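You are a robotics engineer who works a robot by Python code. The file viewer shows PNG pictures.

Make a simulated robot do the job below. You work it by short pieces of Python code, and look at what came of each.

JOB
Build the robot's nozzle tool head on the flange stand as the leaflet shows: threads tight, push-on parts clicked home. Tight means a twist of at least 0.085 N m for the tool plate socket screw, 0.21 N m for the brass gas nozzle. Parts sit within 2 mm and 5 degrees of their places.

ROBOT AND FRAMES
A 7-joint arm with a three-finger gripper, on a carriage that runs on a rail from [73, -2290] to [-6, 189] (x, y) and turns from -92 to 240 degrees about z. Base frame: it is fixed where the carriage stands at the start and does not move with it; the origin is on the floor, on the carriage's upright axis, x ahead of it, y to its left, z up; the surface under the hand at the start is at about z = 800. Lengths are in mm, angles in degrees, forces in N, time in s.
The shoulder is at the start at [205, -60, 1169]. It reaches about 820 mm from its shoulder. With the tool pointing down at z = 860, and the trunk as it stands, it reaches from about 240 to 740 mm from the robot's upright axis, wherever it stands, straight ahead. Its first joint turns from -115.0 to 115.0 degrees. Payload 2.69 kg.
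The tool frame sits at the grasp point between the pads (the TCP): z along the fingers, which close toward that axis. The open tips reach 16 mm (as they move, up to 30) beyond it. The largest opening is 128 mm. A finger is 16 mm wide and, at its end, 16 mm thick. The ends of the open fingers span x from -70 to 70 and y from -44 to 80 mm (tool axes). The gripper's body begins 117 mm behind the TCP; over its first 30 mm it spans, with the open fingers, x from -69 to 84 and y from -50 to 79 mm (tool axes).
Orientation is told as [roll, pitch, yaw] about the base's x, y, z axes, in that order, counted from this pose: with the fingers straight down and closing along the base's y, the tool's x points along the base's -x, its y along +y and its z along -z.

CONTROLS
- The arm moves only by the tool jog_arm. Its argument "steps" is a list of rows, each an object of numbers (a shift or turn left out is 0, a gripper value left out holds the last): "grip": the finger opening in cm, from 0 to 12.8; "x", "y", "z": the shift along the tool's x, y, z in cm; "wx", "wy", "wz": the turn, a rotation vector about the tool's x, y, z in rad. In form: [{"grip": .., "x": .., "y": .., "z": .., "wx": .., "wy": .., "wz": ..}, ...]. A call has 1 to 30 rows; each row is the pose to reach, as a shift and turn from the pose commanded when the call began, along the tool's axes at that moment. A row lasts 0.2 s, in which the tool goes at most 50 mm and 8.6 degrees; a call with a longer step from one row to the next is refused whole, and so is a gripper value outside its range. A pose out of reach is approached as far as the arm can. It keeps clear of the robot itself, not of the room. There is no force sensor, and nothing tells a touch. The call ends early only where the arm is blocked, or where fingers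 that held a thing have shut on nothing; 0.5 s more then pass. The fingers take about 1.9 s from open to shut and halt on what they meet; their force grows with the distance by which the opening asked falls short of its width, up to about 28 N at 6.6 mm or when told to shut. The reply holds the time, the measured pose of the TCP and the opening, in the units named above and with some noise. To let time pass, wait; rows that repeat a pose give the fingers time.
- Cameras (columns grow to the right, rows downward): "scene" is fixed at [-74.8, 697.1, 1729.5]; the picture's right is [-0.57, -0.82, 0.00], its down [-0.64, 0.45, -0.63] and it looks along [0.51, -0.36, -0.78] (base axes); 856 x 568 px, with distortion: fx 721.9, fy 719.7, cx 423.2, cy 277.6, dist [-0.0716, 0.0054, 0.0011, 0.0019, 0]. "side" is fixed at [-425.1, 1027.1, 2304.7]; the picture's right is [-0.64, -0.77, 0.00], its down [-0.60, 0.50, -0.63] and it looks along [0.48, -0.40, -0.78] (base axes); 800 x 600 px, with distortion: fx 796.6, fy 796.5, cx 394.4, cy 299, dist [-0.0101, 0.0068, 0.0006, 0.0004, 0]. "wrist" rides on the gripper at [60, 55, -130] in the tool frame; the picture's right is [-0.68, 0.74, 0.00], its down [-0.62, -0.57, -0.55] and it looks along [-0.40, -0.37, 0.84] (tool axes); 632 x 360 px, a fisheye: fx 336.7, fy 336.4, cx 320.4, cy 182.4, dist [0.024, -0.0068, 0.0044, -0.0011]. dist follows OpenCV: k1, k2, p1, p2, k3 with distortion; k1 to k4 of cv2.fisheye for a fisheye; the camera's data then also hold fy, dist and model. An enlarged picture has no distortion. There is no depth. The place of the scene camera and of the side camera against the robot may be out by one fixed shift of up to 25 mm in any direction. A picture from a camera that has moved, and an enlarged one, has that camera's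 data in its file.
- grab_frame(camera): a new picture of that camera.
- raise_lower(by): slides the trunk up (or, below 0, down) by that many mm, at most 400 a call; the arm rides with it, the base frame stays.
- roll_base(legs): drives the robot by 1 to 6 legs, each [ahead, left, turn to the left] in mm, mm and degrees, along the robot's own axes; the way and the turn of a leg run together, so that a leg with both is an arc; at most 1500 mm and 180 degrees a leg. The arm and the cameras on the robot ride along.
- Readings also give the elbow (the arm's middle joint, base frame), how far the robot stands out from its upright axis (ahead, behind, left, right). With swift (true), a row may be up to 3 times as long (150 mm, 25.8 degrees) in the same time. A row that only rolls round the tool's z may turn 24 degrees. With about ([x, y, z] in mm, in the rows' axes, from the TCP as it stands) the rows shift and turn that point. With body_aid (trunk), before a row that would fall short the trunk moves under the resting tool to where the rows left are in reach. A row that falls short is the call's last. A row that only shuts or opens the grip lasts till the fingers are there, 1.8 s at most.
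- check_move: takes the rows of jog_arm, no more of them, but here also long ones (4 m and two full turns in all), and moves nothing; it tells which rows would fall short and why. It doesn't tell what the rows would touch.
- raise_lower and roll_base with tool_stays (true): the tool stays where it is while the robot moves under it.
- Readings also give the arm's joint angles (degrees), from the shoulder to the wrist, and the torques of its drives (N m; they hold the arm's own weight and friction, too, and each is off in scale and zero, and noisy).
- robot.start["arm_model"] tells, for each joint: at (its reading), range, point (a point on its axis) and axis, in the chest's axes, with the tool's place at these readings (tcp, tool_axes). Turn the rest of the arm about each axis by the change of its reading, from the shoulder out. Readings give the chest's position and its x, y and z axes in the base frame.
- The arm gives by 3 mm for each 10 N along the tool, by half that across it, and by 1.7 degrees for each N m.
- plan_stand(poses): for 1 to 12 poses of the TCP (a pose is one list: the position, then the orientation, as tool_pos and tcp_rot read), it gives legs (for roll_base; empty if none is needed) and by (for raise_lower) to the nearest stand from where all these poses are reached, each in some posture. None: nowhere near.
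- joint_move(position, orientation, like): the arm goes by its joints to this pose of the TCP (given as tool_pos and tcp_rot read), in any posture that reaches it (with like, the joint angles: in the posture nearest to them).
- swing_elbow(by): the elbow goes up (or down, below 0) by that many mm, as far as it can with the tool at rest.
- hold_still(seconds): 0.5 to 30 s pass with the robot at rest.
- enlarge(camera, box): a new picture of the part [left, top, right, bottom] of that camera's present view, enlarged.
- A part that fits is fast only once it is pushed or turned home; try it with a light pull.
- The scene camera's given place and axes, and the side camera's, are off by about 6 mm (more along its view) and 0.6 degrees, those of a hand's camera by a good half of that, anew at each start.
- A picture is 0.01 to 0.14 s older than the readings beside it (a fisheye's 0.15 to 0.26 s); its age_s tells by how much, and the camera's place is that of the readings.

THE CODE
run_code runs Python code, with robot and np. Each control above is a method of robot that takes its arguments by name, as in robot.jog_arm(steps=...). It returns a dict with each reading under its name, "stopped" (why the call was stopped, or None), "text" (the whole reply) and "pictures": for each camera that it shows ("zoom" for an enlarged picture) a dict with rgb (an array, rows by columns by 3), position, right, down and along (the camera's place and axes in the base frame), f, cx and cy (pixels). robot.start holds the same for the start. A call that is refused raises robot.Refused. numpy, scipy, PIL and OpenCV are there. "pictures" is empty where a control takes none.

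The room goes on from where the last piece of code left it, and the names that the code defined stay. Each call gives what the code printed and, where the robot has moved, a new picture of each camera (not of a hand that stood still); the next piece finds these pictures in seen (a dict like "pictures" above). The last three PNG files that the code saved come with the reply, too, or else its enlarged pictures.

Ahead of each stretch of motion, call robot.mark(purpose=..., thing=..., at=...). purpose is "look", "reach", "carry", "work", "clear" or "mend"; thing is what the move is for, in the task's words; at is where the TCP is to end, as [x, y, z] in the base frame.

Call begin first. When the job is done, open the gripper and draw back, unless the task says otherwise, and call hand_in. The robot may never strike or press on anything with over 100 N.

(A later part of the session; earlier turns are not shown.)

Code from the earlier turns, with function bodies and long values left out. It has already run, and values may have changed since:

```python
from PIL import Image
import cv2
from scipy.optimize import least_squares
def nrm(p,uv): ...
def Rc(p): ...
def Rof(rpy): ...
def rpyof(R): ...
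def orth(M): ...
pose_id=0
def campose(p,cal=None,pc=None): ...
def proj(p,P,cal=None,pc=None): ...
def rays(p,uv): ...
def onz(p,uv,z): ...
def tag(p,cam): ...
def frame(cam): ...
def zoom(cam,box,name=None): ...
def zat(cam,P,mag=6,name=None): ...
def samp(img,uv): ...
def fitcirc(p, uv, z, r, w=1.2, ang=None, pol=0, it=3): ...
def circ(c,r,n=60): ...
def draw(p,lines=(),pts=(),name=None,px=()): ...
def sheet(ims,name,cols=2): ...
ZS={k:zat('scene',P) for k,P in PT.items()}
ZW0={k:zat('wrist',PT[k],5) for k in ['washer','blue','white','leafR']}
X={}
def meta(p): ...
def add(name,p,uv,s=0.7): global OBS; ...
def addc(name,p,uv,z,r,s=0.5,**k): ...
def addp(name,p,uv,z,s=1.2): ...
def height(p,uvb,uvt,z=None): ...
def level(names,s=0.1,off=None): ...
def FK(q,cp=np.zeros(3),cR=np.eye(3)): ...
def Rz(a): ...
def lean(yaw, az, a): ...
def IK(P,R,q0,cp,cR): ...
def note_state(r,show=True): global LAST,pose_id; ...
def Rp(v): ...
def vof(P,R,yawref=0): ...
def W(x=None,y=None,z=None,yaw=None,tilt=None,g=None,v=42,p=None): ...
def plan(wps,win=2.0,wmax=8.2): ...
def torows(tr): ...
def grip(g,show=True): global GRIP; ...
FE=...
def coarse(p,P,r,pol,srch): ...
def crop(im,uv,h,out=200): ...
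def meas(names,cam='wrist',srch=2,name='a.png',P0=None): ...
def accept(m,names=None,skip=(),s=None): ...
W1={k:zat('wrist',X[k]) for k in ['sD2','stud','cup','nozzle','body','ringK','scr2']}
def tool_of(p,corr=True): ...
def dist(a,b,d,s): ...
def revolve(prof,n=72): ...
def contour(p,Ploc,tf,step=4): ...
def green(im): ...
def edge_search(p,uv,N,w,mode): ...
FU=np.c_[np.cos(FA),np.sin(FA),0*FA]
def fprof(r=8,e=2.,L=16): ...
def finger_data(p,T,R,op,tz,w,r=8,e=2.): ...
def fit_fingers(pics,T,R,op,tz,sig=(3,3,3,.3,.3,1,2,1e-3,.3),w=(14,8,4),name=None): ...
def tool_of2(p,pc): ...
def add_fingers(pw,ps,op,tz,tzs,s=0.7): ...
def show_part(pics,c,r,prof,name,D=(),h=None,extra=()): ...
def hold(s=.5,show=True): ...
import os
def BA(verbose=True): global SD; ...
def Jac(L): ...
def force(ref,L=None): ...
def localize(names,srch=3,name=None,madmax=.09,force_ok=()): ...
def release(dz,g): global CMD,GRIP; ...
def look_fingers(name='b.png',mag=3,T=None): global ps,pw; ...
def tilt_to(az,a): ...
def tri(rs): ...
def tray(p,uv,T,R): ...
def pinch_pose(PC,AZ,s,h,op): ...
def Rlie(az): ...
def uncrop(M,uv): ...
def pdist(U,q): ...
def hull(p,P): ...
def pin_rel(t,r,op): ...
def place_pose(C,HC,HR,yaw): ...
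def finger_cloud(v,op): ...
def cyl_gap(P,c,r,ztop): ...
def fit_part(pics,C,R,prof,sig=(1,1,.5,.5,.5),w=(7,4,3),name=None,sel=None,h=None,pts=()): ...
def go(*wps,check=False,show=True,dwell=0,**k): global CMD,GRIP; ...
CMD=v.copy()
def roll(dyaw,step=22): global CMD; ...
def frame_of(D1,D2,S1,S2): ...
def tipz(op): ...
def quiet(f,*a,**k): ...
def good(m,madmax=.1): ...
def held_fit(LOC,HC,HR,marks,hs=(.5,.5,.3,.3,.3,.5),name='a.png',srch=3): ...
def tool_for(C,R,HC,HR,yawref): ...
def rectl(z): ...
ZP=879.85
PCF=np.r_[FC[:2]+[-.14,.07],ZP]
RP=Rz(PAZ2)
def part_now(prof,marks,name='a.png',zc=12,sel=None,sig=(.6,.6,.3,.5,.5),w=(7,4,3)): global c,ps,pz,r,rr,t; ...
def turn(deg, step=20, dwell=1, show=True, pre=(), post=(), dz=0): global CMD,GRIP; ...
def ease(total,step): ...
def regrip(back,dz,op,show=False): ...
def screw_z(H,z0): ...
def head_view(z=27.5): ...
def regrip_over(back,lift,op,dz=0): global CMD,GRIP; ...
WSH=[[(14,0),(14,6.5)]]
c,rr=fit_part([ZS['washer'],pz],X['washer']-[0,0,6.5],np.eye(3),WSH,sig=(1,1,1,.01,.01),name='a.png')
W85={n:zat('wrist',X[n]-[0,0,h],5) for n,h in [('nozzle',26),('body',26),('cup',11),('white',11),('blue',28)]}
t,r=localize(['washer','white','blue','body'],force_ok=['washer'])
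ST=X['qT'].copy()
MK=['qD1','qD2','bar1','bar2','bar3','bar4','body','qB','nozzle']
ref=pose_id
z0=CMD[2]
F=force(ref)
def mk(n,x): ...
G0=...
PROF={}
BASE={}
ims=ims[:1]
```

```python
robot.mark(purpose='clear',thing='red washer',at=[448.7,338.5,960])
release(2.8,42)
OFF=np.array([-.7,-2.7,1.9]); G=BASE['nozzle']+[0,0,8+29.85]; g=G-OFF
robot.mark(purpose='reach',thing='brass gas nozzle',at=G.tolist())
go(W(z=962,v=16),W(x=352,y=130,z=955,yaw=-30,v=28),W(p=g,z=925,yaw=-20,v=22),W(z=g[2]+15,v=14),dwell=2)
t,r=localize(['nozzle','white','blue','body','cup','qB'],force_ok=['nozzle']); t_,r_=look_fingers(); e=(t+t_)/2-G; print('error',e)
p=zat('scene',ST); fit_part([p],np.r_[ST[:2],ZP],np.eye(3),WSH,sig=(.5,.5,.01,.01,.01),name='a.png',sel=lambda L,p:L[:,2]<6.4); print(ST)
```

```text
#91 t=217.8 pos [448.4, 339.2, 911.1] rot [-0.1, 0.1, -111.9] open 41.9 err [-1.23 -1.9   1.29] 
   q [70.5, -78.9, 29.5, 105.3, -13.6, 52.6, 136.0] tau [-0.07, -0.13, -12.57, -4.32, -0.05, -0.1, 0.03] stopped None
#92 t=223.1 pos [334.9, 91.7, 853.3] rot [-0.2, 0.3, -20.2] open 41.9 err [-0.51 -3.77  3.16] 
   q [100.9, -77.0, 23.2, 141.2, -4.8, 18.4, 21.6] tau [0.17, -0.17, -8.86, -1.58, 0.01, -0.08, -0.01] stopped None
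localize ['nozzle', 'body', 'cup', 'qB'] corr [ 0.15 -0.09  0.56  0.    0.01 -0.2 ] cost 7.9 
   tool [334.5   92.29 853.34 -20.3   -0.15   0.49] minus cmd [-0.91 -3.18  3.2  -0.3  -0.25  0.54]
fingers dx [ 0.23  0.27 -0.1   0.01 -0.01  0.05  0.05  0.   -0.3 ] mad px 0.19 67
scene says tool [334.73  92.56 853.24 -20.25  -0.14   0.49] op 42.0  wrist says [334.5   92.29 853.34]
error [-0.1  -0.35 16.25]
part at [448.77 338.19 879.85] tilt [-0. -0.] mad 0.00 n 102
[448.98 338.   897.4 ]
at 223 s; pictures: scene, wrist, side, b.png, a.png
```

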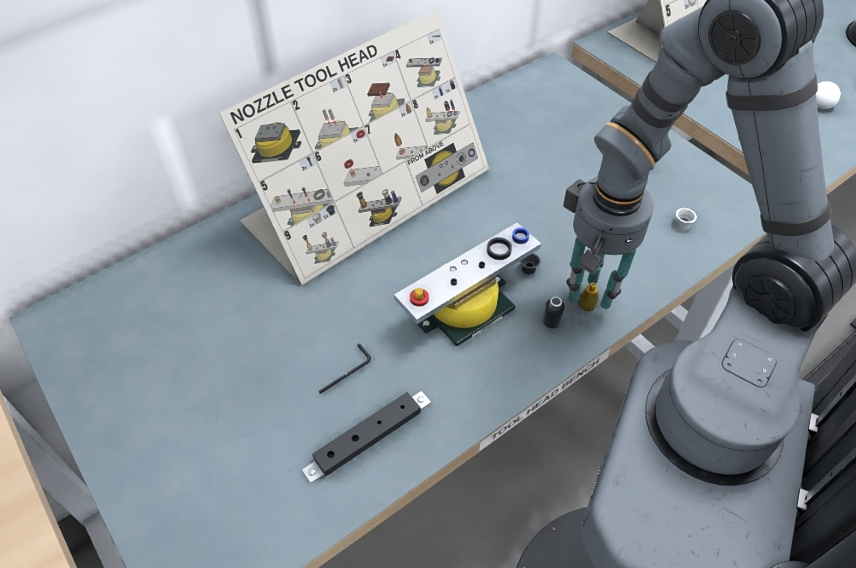

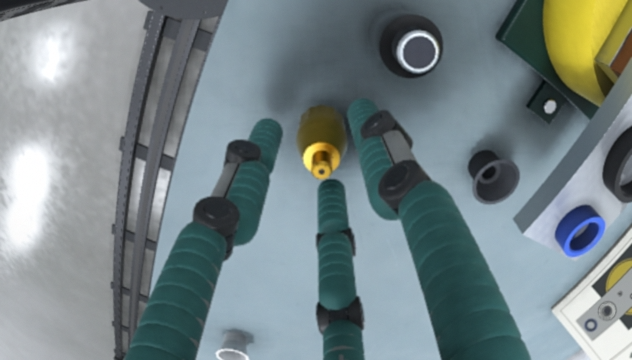

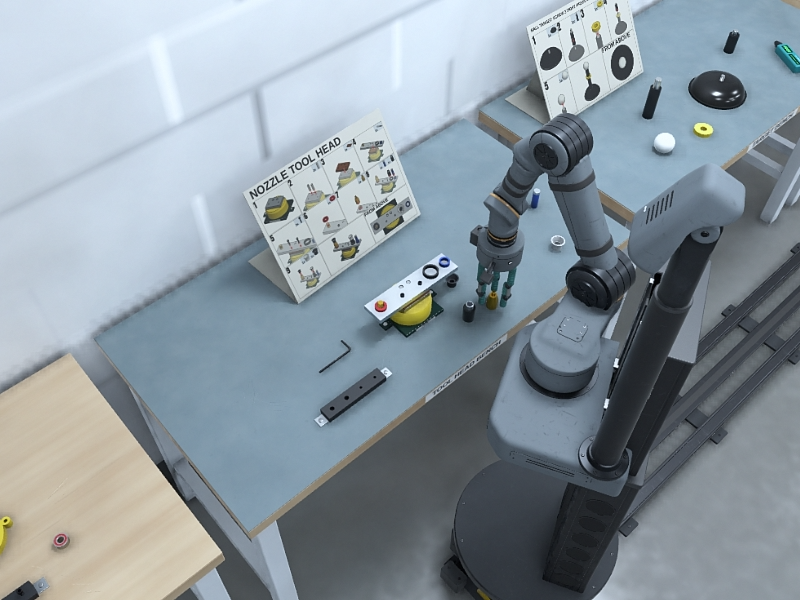

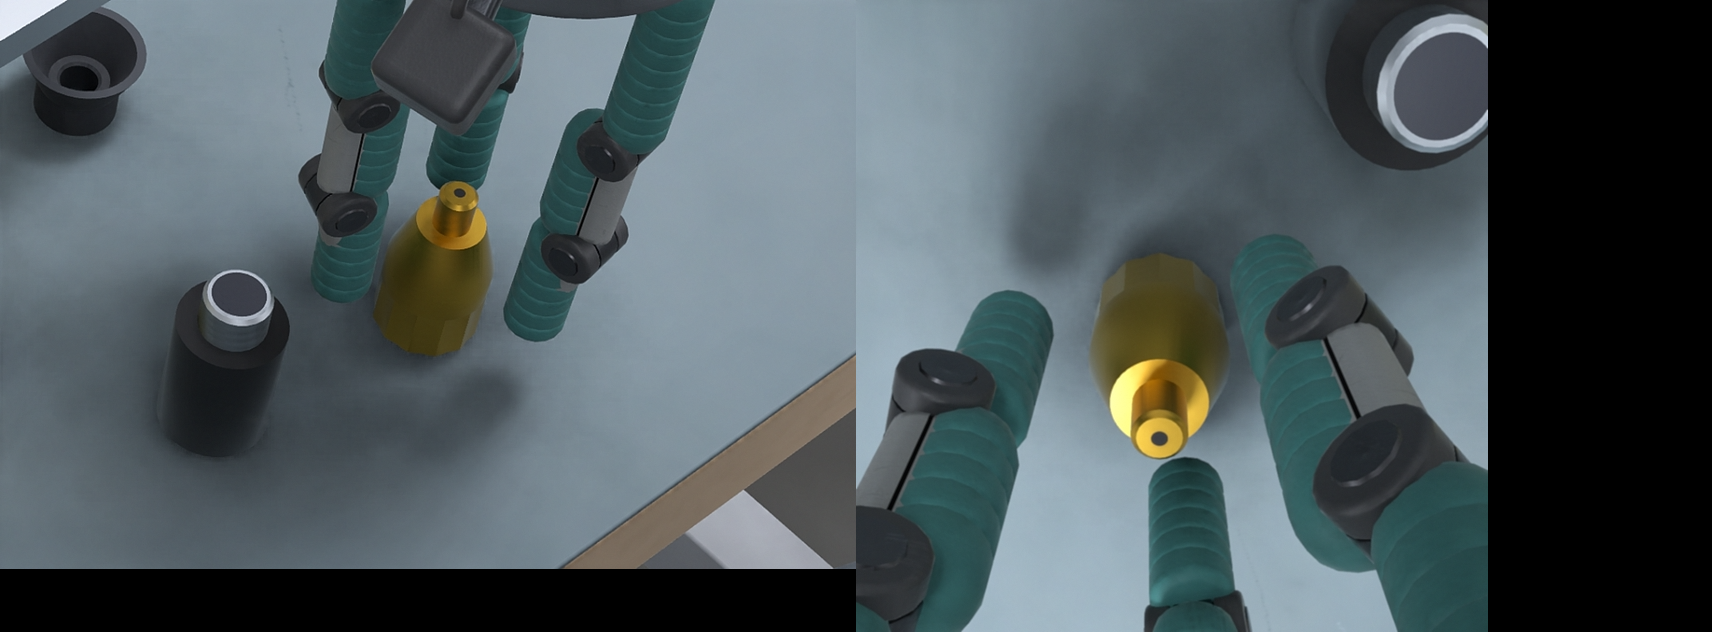

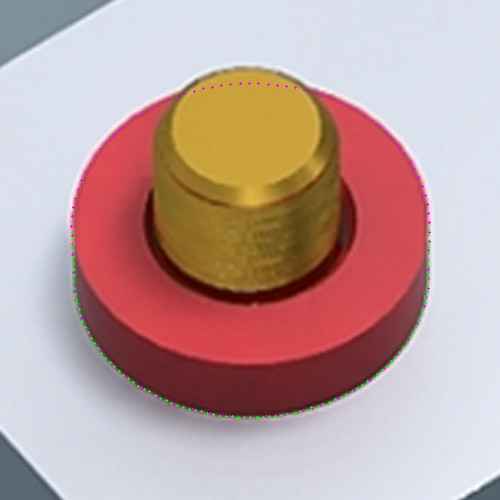

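```python
W92={n:zat('wrist',X[n]-[0,0,10]) for n in ('cup','body')}
go(W(y=CMD[1]+.3,z=CMD[2]-15.6,tilt=[.2,-.3],v=6),dwell=1)
grip(0); assert 25<LAST['opening']<30
t,r=localize(['body','cup','qB']); HC=np.array([0,0,t[2]-BASE['nozzle'][2]]); HR=r.T.copy(); OFF=np.array([-.7,-2.9,1.5])
g=ST+[0,0,HC[2]+4]-OFF
robot.mark(purpose='carry',thing='brass gas nozzle',at=(ST+[0,0,HC[2]]).tolist())
go(W(z=CMD[2]+25,v=14),W(x=340,y=98,z=970,yaw=15,v=30),W(p=g,z=g[2]+30,yaw=120,tilt=[.1,-.1],v=24),W(z=g[2],v=10),dwell=2)
MK=['qD1','qD2','bar1','bar2','bar3','bar4','body','qB']
part_now(PROF['nozzle'],MK,zc=15,sig=(1,1,.4,.7,.7)); print(ST-c)
```

```text
#93 t=224.4 pos [334.0, 92.4, 837.6] rot [0.1, -0.2, -20.2] open 41.9 err [-1.41 -3.37  3.06] 
   q [101.7, -78.1, 26.8, 142.1, -3.1, 12.6, 23.0] tau [0.31, -0.38, -9.44, -1.54, 0.0, -0.09, 0.05] stopped None
#94 t=225.4 pos [334.1, 92.4, 837.7] rot [0.1, -0.2, -20.2] open 27.4 err [-1.31 -3.37  3.16] 
   q [101.8, -78.1, 26.7, 142.1, -3.0, 12.6, 22.9] tau [-0.16, -0.12, -9.04, -1.56, -0.02, 0.06, -0.01] stopped None
localize ['body', 'cup', 'qB'] corr [-1.02  0.55  0.17  0.01  0.08 -0.13] cost 3.5 
   tool [333.82  92.76 837.5  -20.22  -0.05  -0.17] minus cmd [-1.59 -3.01  2.96 -0.22 -0.25  0.13]
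#95 t=230.8 pos [450.2, 339.2, 941.4] rot [0.0, 0.0, 119.9] open 27.4 err [ 0.52 -1.7   3.19] 
   q [68.3, -76.6, 25.5, 104.5, -15.7, 58.4, -97.3] tau [-0.23, -0.24, -12.29, -4.46, -0.02, -0.08, 0.05] stopped None
localize ['qD1', 'bar1', 'bar2', 'bar3'] corr [ 0.22  0.89 -0.09  0.01 -0.01 -0.07] cost 2.1 
   tool [449.   338.26 940.57 119.88  -0.03  -0.05] minus cmd [-0.68 -2.63  2.36 -0.12 -0.13  0.05]
part at [449.18 338.39 902.68] tilt [ 0.22 -0.22] mad 0.68 n 374
   in hand [-0.06 -0.2  37.89]
[-0.2  -0.4  -5.28]
at 231 s; pictures: scene, wrist, side, a.png
```

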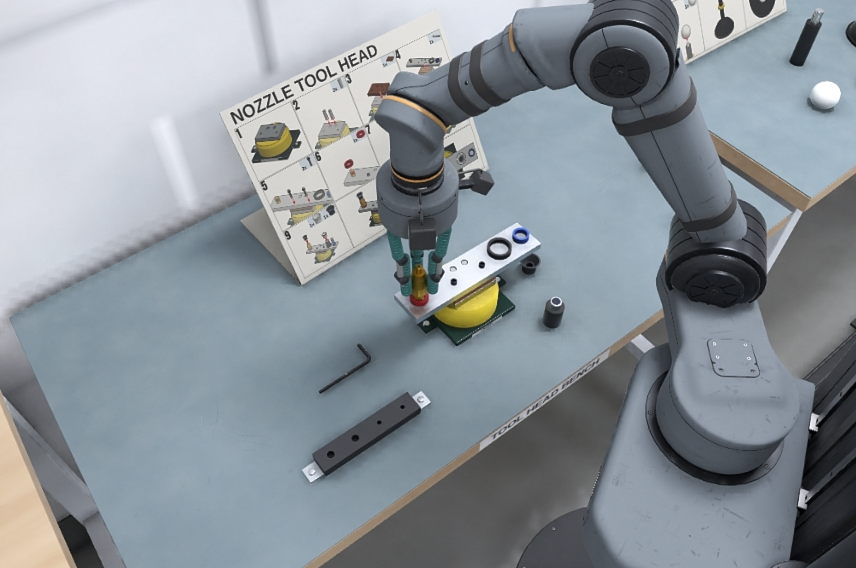

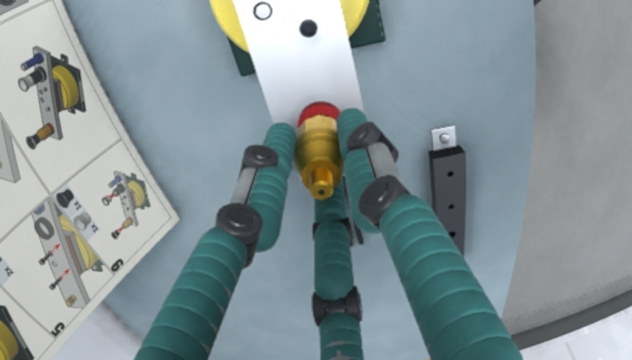

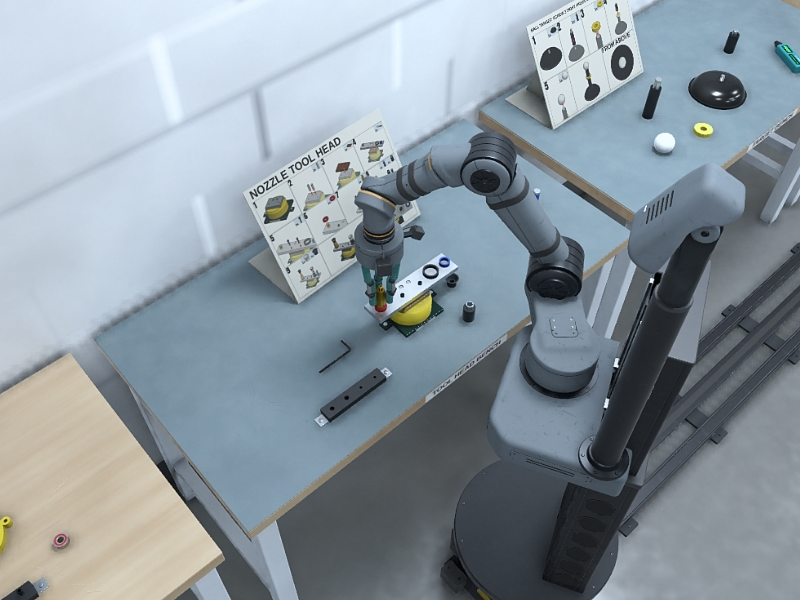

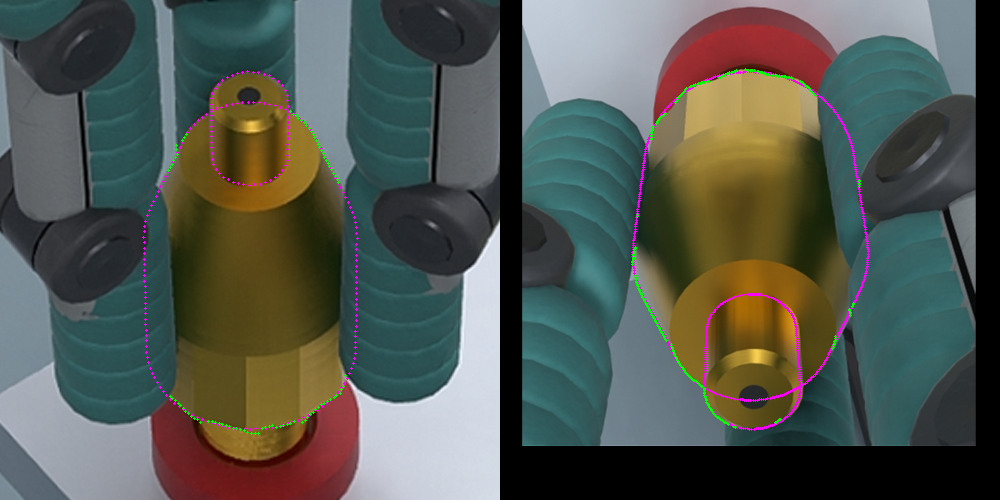

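```python
HC=(c-t)@r; ref=pose_id; OFF0=t-CMD[:3]
def noz_z(z0,name=None):
    p=zat('scene',np.r_[ST[:2],z0+26],name=name); P=np.r_[ST[:2],z0+51.85]
    cands=[P+[0,0,d] for d in np.arange(-7,7,.1)]; im=p['rgb'].astype(np.float32)
    sc=[samp(im,proj(p,circ(q,2.4,16))[None])[0][:,0].mean()-samp(im,proj(p,circ(q,.7,16))[None])[0][:,0].mean()-samp(im,proj(p,circ(q,2.4,16))[None])[0][:,0].std() for q in cands]; q=cands[int(np.argmax(sc))]
    f=fitcirc(p,proj(p,q),q[2],1.42,w=.6,pol=0); o,d=rays(p,f['uv']); d=d[0]; s=((ST-o)[:2]@d[:2])/(d[:2]@d[:2]); Q=o+s*d
    print('nozzle base %.2f above plate; sideways'%(Q[2]-51.85-ZP),(Q-ST)[:2],'r %.2f'%f['r']); return Q[2]-51.85
go(W(x=CMD[0]-.15,y=CMD[1]-.3,z=CMD[2]-8.5,v=3),win=1.5,dwell=1); F=force(ref); zn=noz_z(895)
while F[2]<4 and zn>ZP+8:
    go(W(z=CMD[2]-2.5,v=3),win=1,dwell=1); F=force(ref); zn=noz_z(zn-1)
part_now(PROF['nozzle'],MK,zc=15,sig=(.5,.5,.4,.7,.7)); print(ST-c)
```

```text
#96 t=232.1 pos [450.4, 339.0, 932.2] rot [0.0, 0.0, 119.9] open 27.4 err [ 0.87 -1.6   2.49] 
   q [68.5, -76.9, 26.5, 105.1, -15.2, 56.4, -96.6] tau [-0.92, -0.86, -12.35, -4.25, 0.34, 0.47, 0.04] stopped None
   force on tool ~ [ 2.48 -0.38 -1.8 ] give [ 0.35  0.1  -0.7 ]
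nozzle base 13.83 above plate; sideways [0.17 0.25] r 1.45
#97 t=232.8 pos [450.3, 339.0, 932.2] rot [0.0, 0.0, 119.9] open 27.4 err [ 0.77 -1.6   4.99] 
   q [68.5, -76.9, 26.7, 105.1, -15.2, 56.3, -96.5] tau [-1.46, -1.03, -10.06, -3.08, 0.53, 0.34, -0.04] stopped None
   force on tool ~ [ 2.42 -1.49  5.34] give [0.25 0.1  1.8 ]
nozzle base 13.81 above plate; sideways [0.16 0.24] r 1.47
localize ['qD1', 'bar1', 'bar2', 'bar3'] corr [ 0.05  0.38 -0.72 -0.02 -0.05 -0.03] cost 1.4 
   tool [449.23 338.18 931.35 119.86  -0.2   -0.13] minus cmd [-0.3  -2.41  4.14 -0.14 -0.3  -0.03]
part at [449.39 338.22 893.41] tilt [ 0.32 -0.1 ] mad 0.66 n 382
   in hand [-0.11 -0.16 37.94]
[-0.41 -0.22  3.99]
at 233 s; pictures: scene, wrist, side, a.png
```

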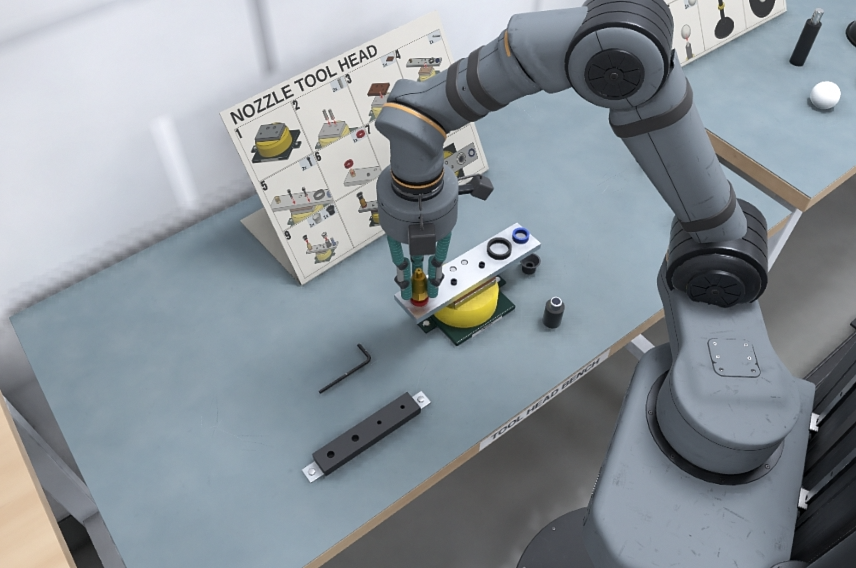

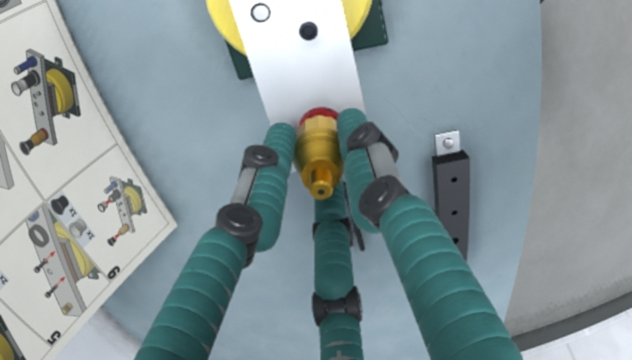

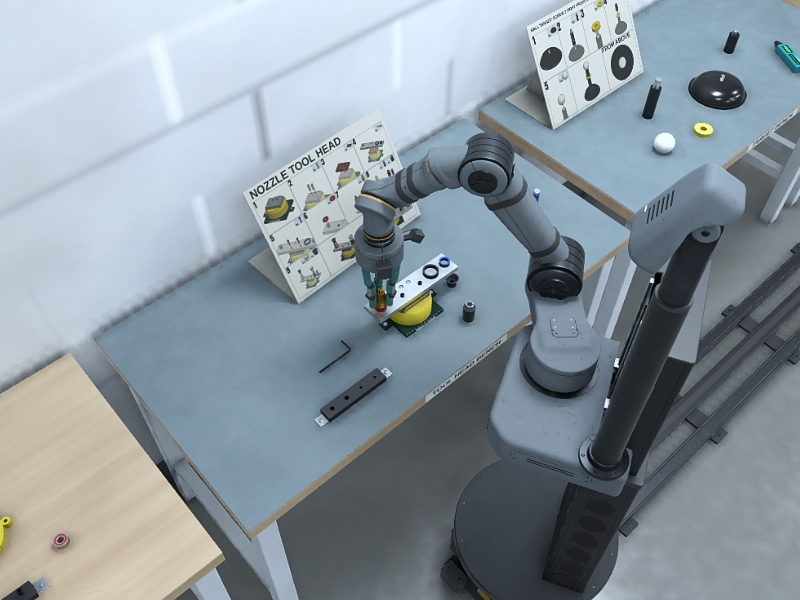

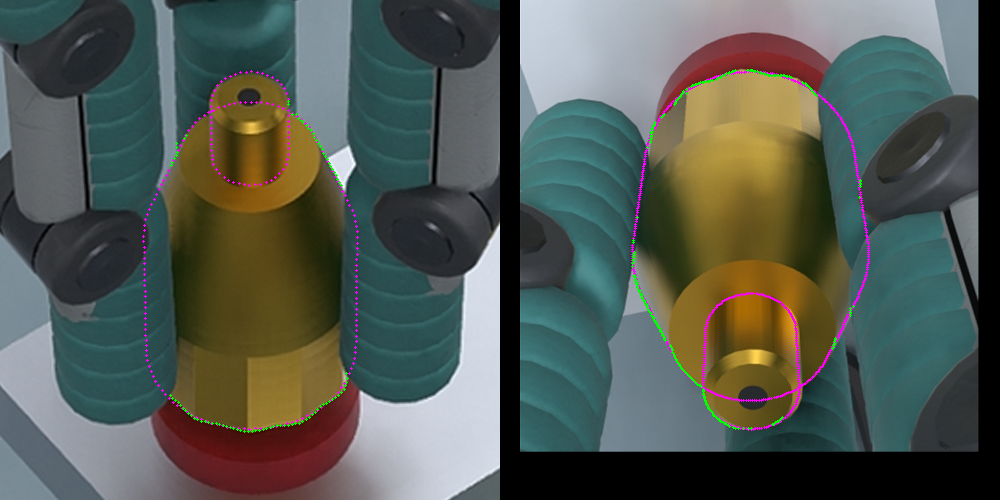

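```python
robot.mark(purpose='work',thing='brass gas nozzle',at=[ST[0],ST[1],ZP+6.5+38])
turn(255,step=18,dwell=2); force(ref); zn=noz_z(zn-1,'a.png')
```

```text
#98 t=236.6 pos [448.8, 338.3, 929.8] rot [0.0, 0.1, -134.6] open 27.4 err [-0.73 -2.3   2.59] 
   q [71.9, -80.3, 28.1, 102.6, -15.1, 57.5, 157.5] tau [-0.39, 0.24, -11.82, -4.68, -0.01, 0.08, 0.08] stopped None
   force on tool ~ [ 0.3   0.29 -0.56] give [-1.25 -0.6  -0.6 ]
nozzle base 12.75 above plate; sideways [0.18 0.26] r 1.45
at 237 s; pictures: scene, wrist, side, a.png
```

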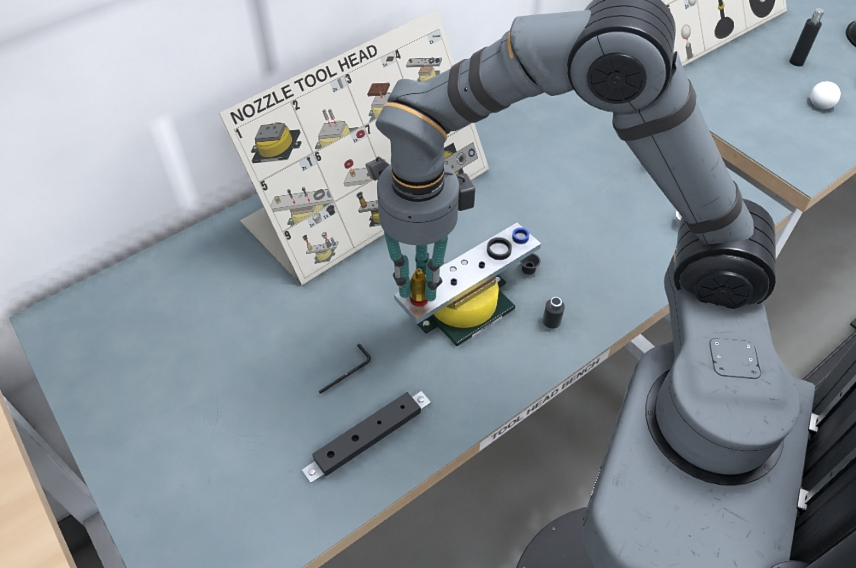

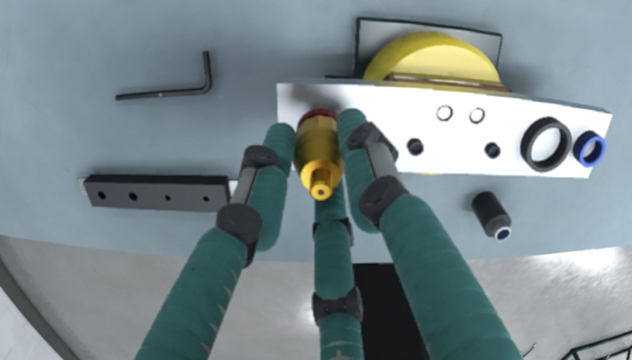

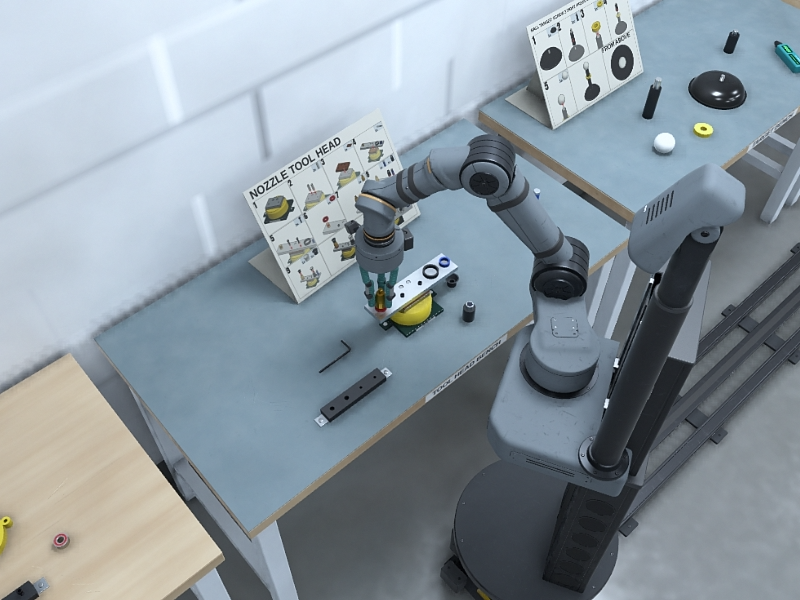

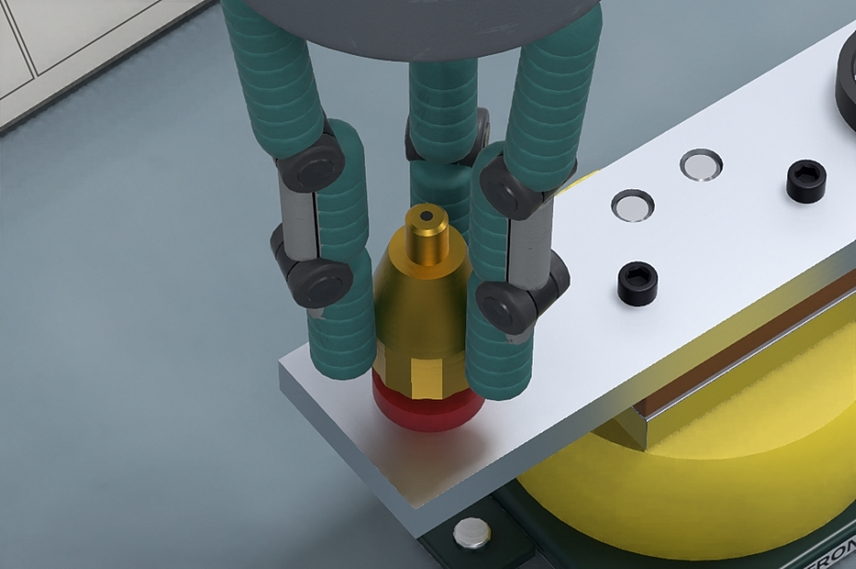

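```python
for k in range(4):
    regrip(315,-1.5,36); turn(315,step=22,dwell=0); force(ref); zn=noz_z(zn-1.3)
    if LAST['joint torques'][6]>.2 or zn<ZP+7.7: break
noz_z(zn,'a.png')
```

```text
#100 t=244.9 pos [449.8, 339.0, 926.1] rot [-0.1, 0.2, -134.9] open 27.4 err [ 0.27 -1.6   0.39] 
   q [73.5, -82.1, 29.4, 101.6, -15.1, 57.2, 158.0] tau [-1.05, -0.38, -15.19, -6.81, -0.09, -0.66, 0.06] stopped None
   force on tool ~ [-2.01 -1.51 -6.66] give [-0.25  0.1  -2.8 ]
nozzle base 11.46 above plate; sideways [0.17 0.24] r 1.44
#102 t=253.1 pos [450.6, 337.8, 924.6] rot [0.1, 0.0, -134.7] open 27.4 err [ 1.07 -2.8   0.39] 
   q [71.1, -79.5, 28.3, 103.6, -14.9, 56.2, 158.1] tau [-0.14, -0.04, -13.09, -5.02, -0.25, -0.25, 0.03] stopped None
   force on tool ~ [-0.97  0.44 -1.89] give [ 0.54 -1.11 -2.8 ]
nozzle base 10.16 above plate; sideways [0.16 0.24] r 1.45
#104 t=261.5 pos [450.2, 337.4, 922.8] rot [-0.1, 0.1, -135.1] open 27.4 err [ 0.66 -3.2   0.09] 
   q [72.5, -81.0, 28.9, 102.9, -14.9, 56.1, 158.5] tau [0.04, 0.73, -12.75, -4.31, -0.11, 0.46, -0.03] stopped None
   force on tool ~ [ 1.39  1.97 -3.25] give [ 0.14 -1.51 -3.1 ]
nozzle base 8.87 above plate; sideways [0.19 0.27] r 1.45
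#106 t=270.2 pos [451.0, 338.5, 922.5] rot [0.1, -0.1, -134.4] open 27.2 err [ 1.46 -2.11  1.29] 
   q [73.2, -82.0, 29.6, 102.1, -15.2, 56.4, 158.1] tau [-0.28, 0.65, -13.39, -4.47, 0.16, 0.63, 0.34] stopped None
   force on tool ~ [ 2.41  1.41 -5.08] give [ 0.94 -0.41 -1.9 ]
nozzle base 7.77 above plate; sideways [0.15 0.22] r 1.44
nozzle base 7.77 above plate; sideways [0.16 0.23] r 1.43
at 270 s; pictures: scene, wrist, side, a.png
```

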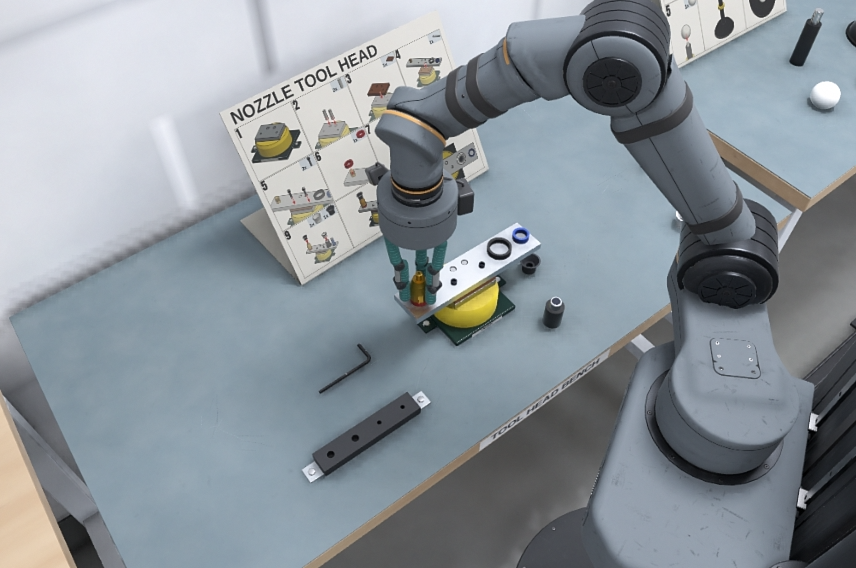

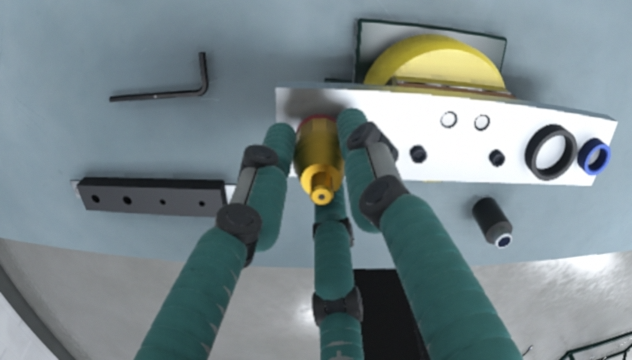

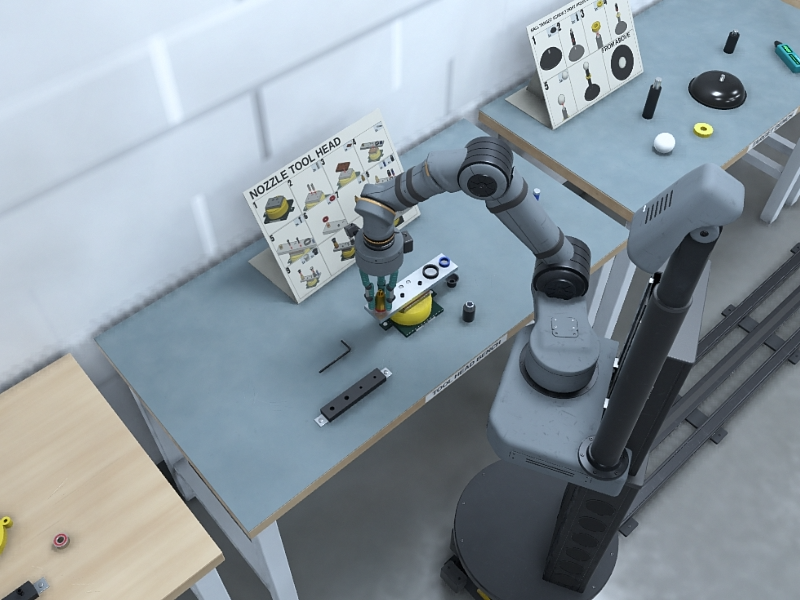

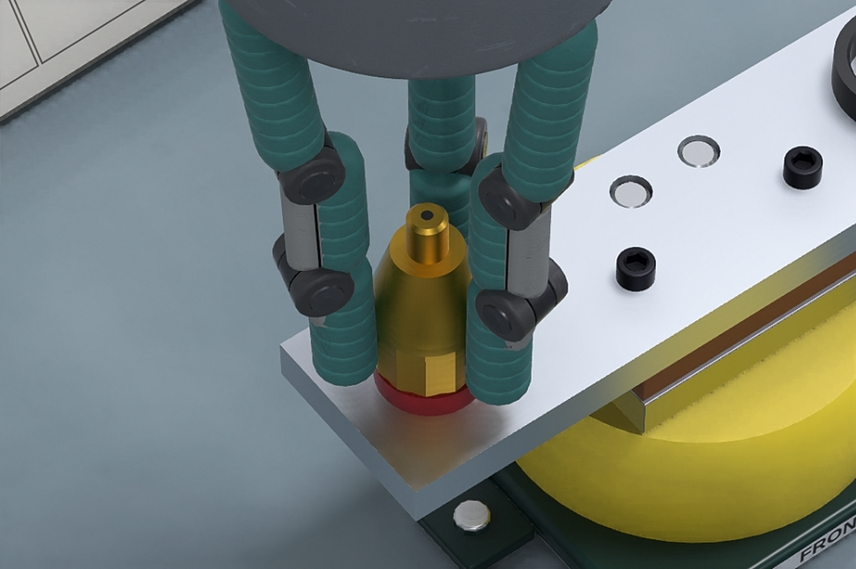

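```python
print(PROF); print(BASE); print({k:v for k,v in X.items()}); print(FE); print(FU)
print(PCF,RP)
sheet([frame('scene')['rgb'],frame('wrist')['rgb']],'a.png')
p=zat('scene',[440,200,850],3,'b.png')
p=zat('side',[440,200,850],5,'c.png')
```

```text
{'nozzle': [[(np.float64(13.879658875313375), 0), (np.float64(13.879658875313375), np.float64(23.38885894150841)), (np.float64(8.911898149850106), np.float64(39.87610761917002))], [(np.float64(4.882091308999856), np.float64(39.87610761917002)), (np.float64(4.882091308999856), np.float64(50.83371251087555)), (np.float64(3.882091308999856), np.float64(51.83371251087555))]], 'body': [[(np.float64(13.62522249545678), 0), (np.float64(14.425222495456781), 0.8), (np.float64(14.425222495456781), np.float64(40.13772352848951))], [(np.float64(8.665930964438893), np.float64(40.13772352848951)), (np.float64(8.665930964438893), np.float64(50.86294401086934)), (np.float64(7.665930964438893), np.float64(51.86294401086934))]], 'cup': [[(np.float64(11.49428905981186), 0), (np.float64(11.49428905981186), np.float64(10.950559562213728))], [(np.float64(11.49428905981186), np.float64(10.950559562213728)), (np.float64(17.02859995561528), np.float64(23.04725807000364))]], 'white': [[(np.float64(13.053434274831343), 0), (np.float64(13.053434274831343), np.float64(11.117795783087633))], [(np.float64(13.053434274831343), np.float64(11.117795783087633)), (np.float64(17.58681304960919), np.float64(24.04157987983292))]], 'blue': [[(np.float64(8.108354947363106), 0), (np.float64(8.908354947363106), 0.8), (np.float64(8.908354947363106), np.float64(57.183108688305644)), (np.float64(7.908354947363106), np.float64(58.183108688305644))]]}
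{'nozzle': array([334.71,  92.77, 799.19]), 'body': array([343.2 , 161.03, 799.04]), 'cup': array([444.31, 121.58, 799.06]), 'white': array([ 364.95, -164.78,  798.53]), 'blue': array([ 503.2 , -225.77,  798.45])}
{'washer': array([517.97, -32.35, 805.76]), 'blue': array([ 503.24, -225.93,  856.45]), 'white': array([ 364.95, -164.87,  822.55]), 'lfA': array([671.28,  35.71, 810.46]), 'lfB': array([696.43,  45.21, 858.24]), 'lfC': array([681.41,  43.46, 830.15]), 'lfD': array([668.64,  82.3 , 814.21]), 'lfE': array([701.61,  85.9 , 874.48]), 'pin1': array([444.27, 395.72, 831.1 ]), 'pin2': array([438.48, 775.47, 831.1 ]), 'scr1': array([412.52, 408.56, 830.25]), 'scr2': array([349.47, 263.99, 830.8 ]), 'sD1': array([465.49, 264.4 , 858.75]), 'sD2': array([466.18, 242.41, 858.76]), 'sS1': array([443.  , 279.7 , 858.75]), 'sS2': array([444.63, 225.72, 858.75]), 'bD1': array([448.61, 610.1 , 808.04]), 'bD2': array([428.96, 620.08, 807.98]), 'bS1': array([472.83, 622.42, 808.01]), 'bS2': array([424.8 , 646.94, 808.  ]), 'pD1': array([571.13, 490.16, 811.11]), 'pD2': array([575.06, 468.53, 811.14]), 'pS1': array([546.7 , 502.03, 811.13]), 'pS2': array([556.28, 448.89, 811.14]), 'pC1': array([566.64, 590.07, 811.13]), 'pC2': array([511.93, 579.9 , 811.13]), 'pC3': array([554.62, 344.03, 811.13]), 'pC4': array([609.73, 354.18, 811.13]), 'stud': array([543.02, 560.76, 831.15]), 'ringB': array([579.23, 366.76, 821.19]), 'ringK': array([571.5 , 409.98, 821.15]), 'bar1': array([346.07, 439.94, 815.99]), 'bar2': array([344.84, 479.95, 816.  ]), 'bar3': array([343.64, 519.92, 816.05]), 'bar4': array([342.45, 559.89, 816.02]), 'nozzle': array([334.77,  92.78, 851.12]), 'body': array([343.21, 161.09, 851.26]), 'cup': array([444.56, 121.21, 821.6 ]), 'lfF': array([635.33, 434.56, 808.8 ]),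 'f1_0': array([ 399.8 ,  553.6 , 1117.03]), 'f1_1': array([ 507.63,  490.98, 1117.08]), 'f1_2': array([ 399.52,  428.96, 1117.06]), 'f2_0': array([426.3 , 385.93, 870.41]), 'f2_1': array([446.6 , 419.85, 870.25]), 'f2_2': array([465.82, 385.3 , 870.22]), 'f3_0': array([424.76, 384.09, 820.69]), 'f3_1': array([444.47, 418.35, 820.48]), 'f3_2': array([464.29, 384.15, 820.44]), 'f5_0': array([455.39, 235.81, 883.69]), 'f5_1': array([466.  , 254.22, 883.68]), 'f5_2': array([476.64, 235.81, 883.63]), 'f6_0': array([456.03, 236.72, 883.39]), 'f6_1': array([466.64, 255.11, 883.39]), 'f6_2': array([477.28, 236.73, 883.35]), 'f23_0': array([448.52, 671.28, 831.83]), 'f23_1': array([493.48, 601.01, 831.6 ]), 'f23_2': array([410.14, 597.26, 832.06]), 'qD1': array([465.29, 264.47, 879.83]), 'qD2': array([466.02, 242.5 , 879.86]), 'qS1': array([442.85, 279.77, 879.85]), 'qS2': array([444.57, 225.8 , 879.86]), 'qB': array([455.25, 141.1 , 889.85]), 'qK': array([453.85, 185.07, 889.85]), 'qT': array([448.98, 338.  , 897.4 ])}
{'pin1': (4, 0), 'pin2': (4, 0), 'sD1': (5.27, 1), 'sD2': (5.27, 1), 'sS1': (3.05, 1), 'sS2': (3.05, 1), 'bD1': (5.6, 1), 'bD2': (5.6, 1), 'bS1': (3.6, 1), 'bS2': (3.6, 1), 'pD1': (5.45, 1), 'pD2': (5.45, 1), 'pS1': (3.43, 1), 'pS2': (3.43, 1), 'bar1': (3.2, 1), 'bar2': (3.2, 1), 'bar3': (5.3, 1), 'bar4': (5.3, 1), 'nozzle': (1.42, 1), 'body': (7, 1), 'washer': (14, 0), 'scr1': (4.88, 1), 'scr2': (4.88, 1), 'cup': (17.1, 1), 'stud': (6, 0), 'ringB': (12.9, 0), 'ringK': (19, 1), 'blue': (8, -1), 'white': (17.6, -1), 'qD1': (5.45, 1), 'qD2': (5.45, 1), 'qS1': (3.43, 1), 'qS2': (3.43, 1), 'qB': (12.9, 0), 'qT': (5.8, 0)}
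[[ 0.    1.    0.  ]
 [-0.87 -0.5   0.  ]
 [ 0.87 -0.5   0.  ]]
[451.68 253.04 879.85] [[ 1.   -0.03  0.  ]
 [ 0.03  1.    0.  ]
 [ 0.    0.    1.  ]]
at 270 s; pictures: a.png, b.png, c.png
```

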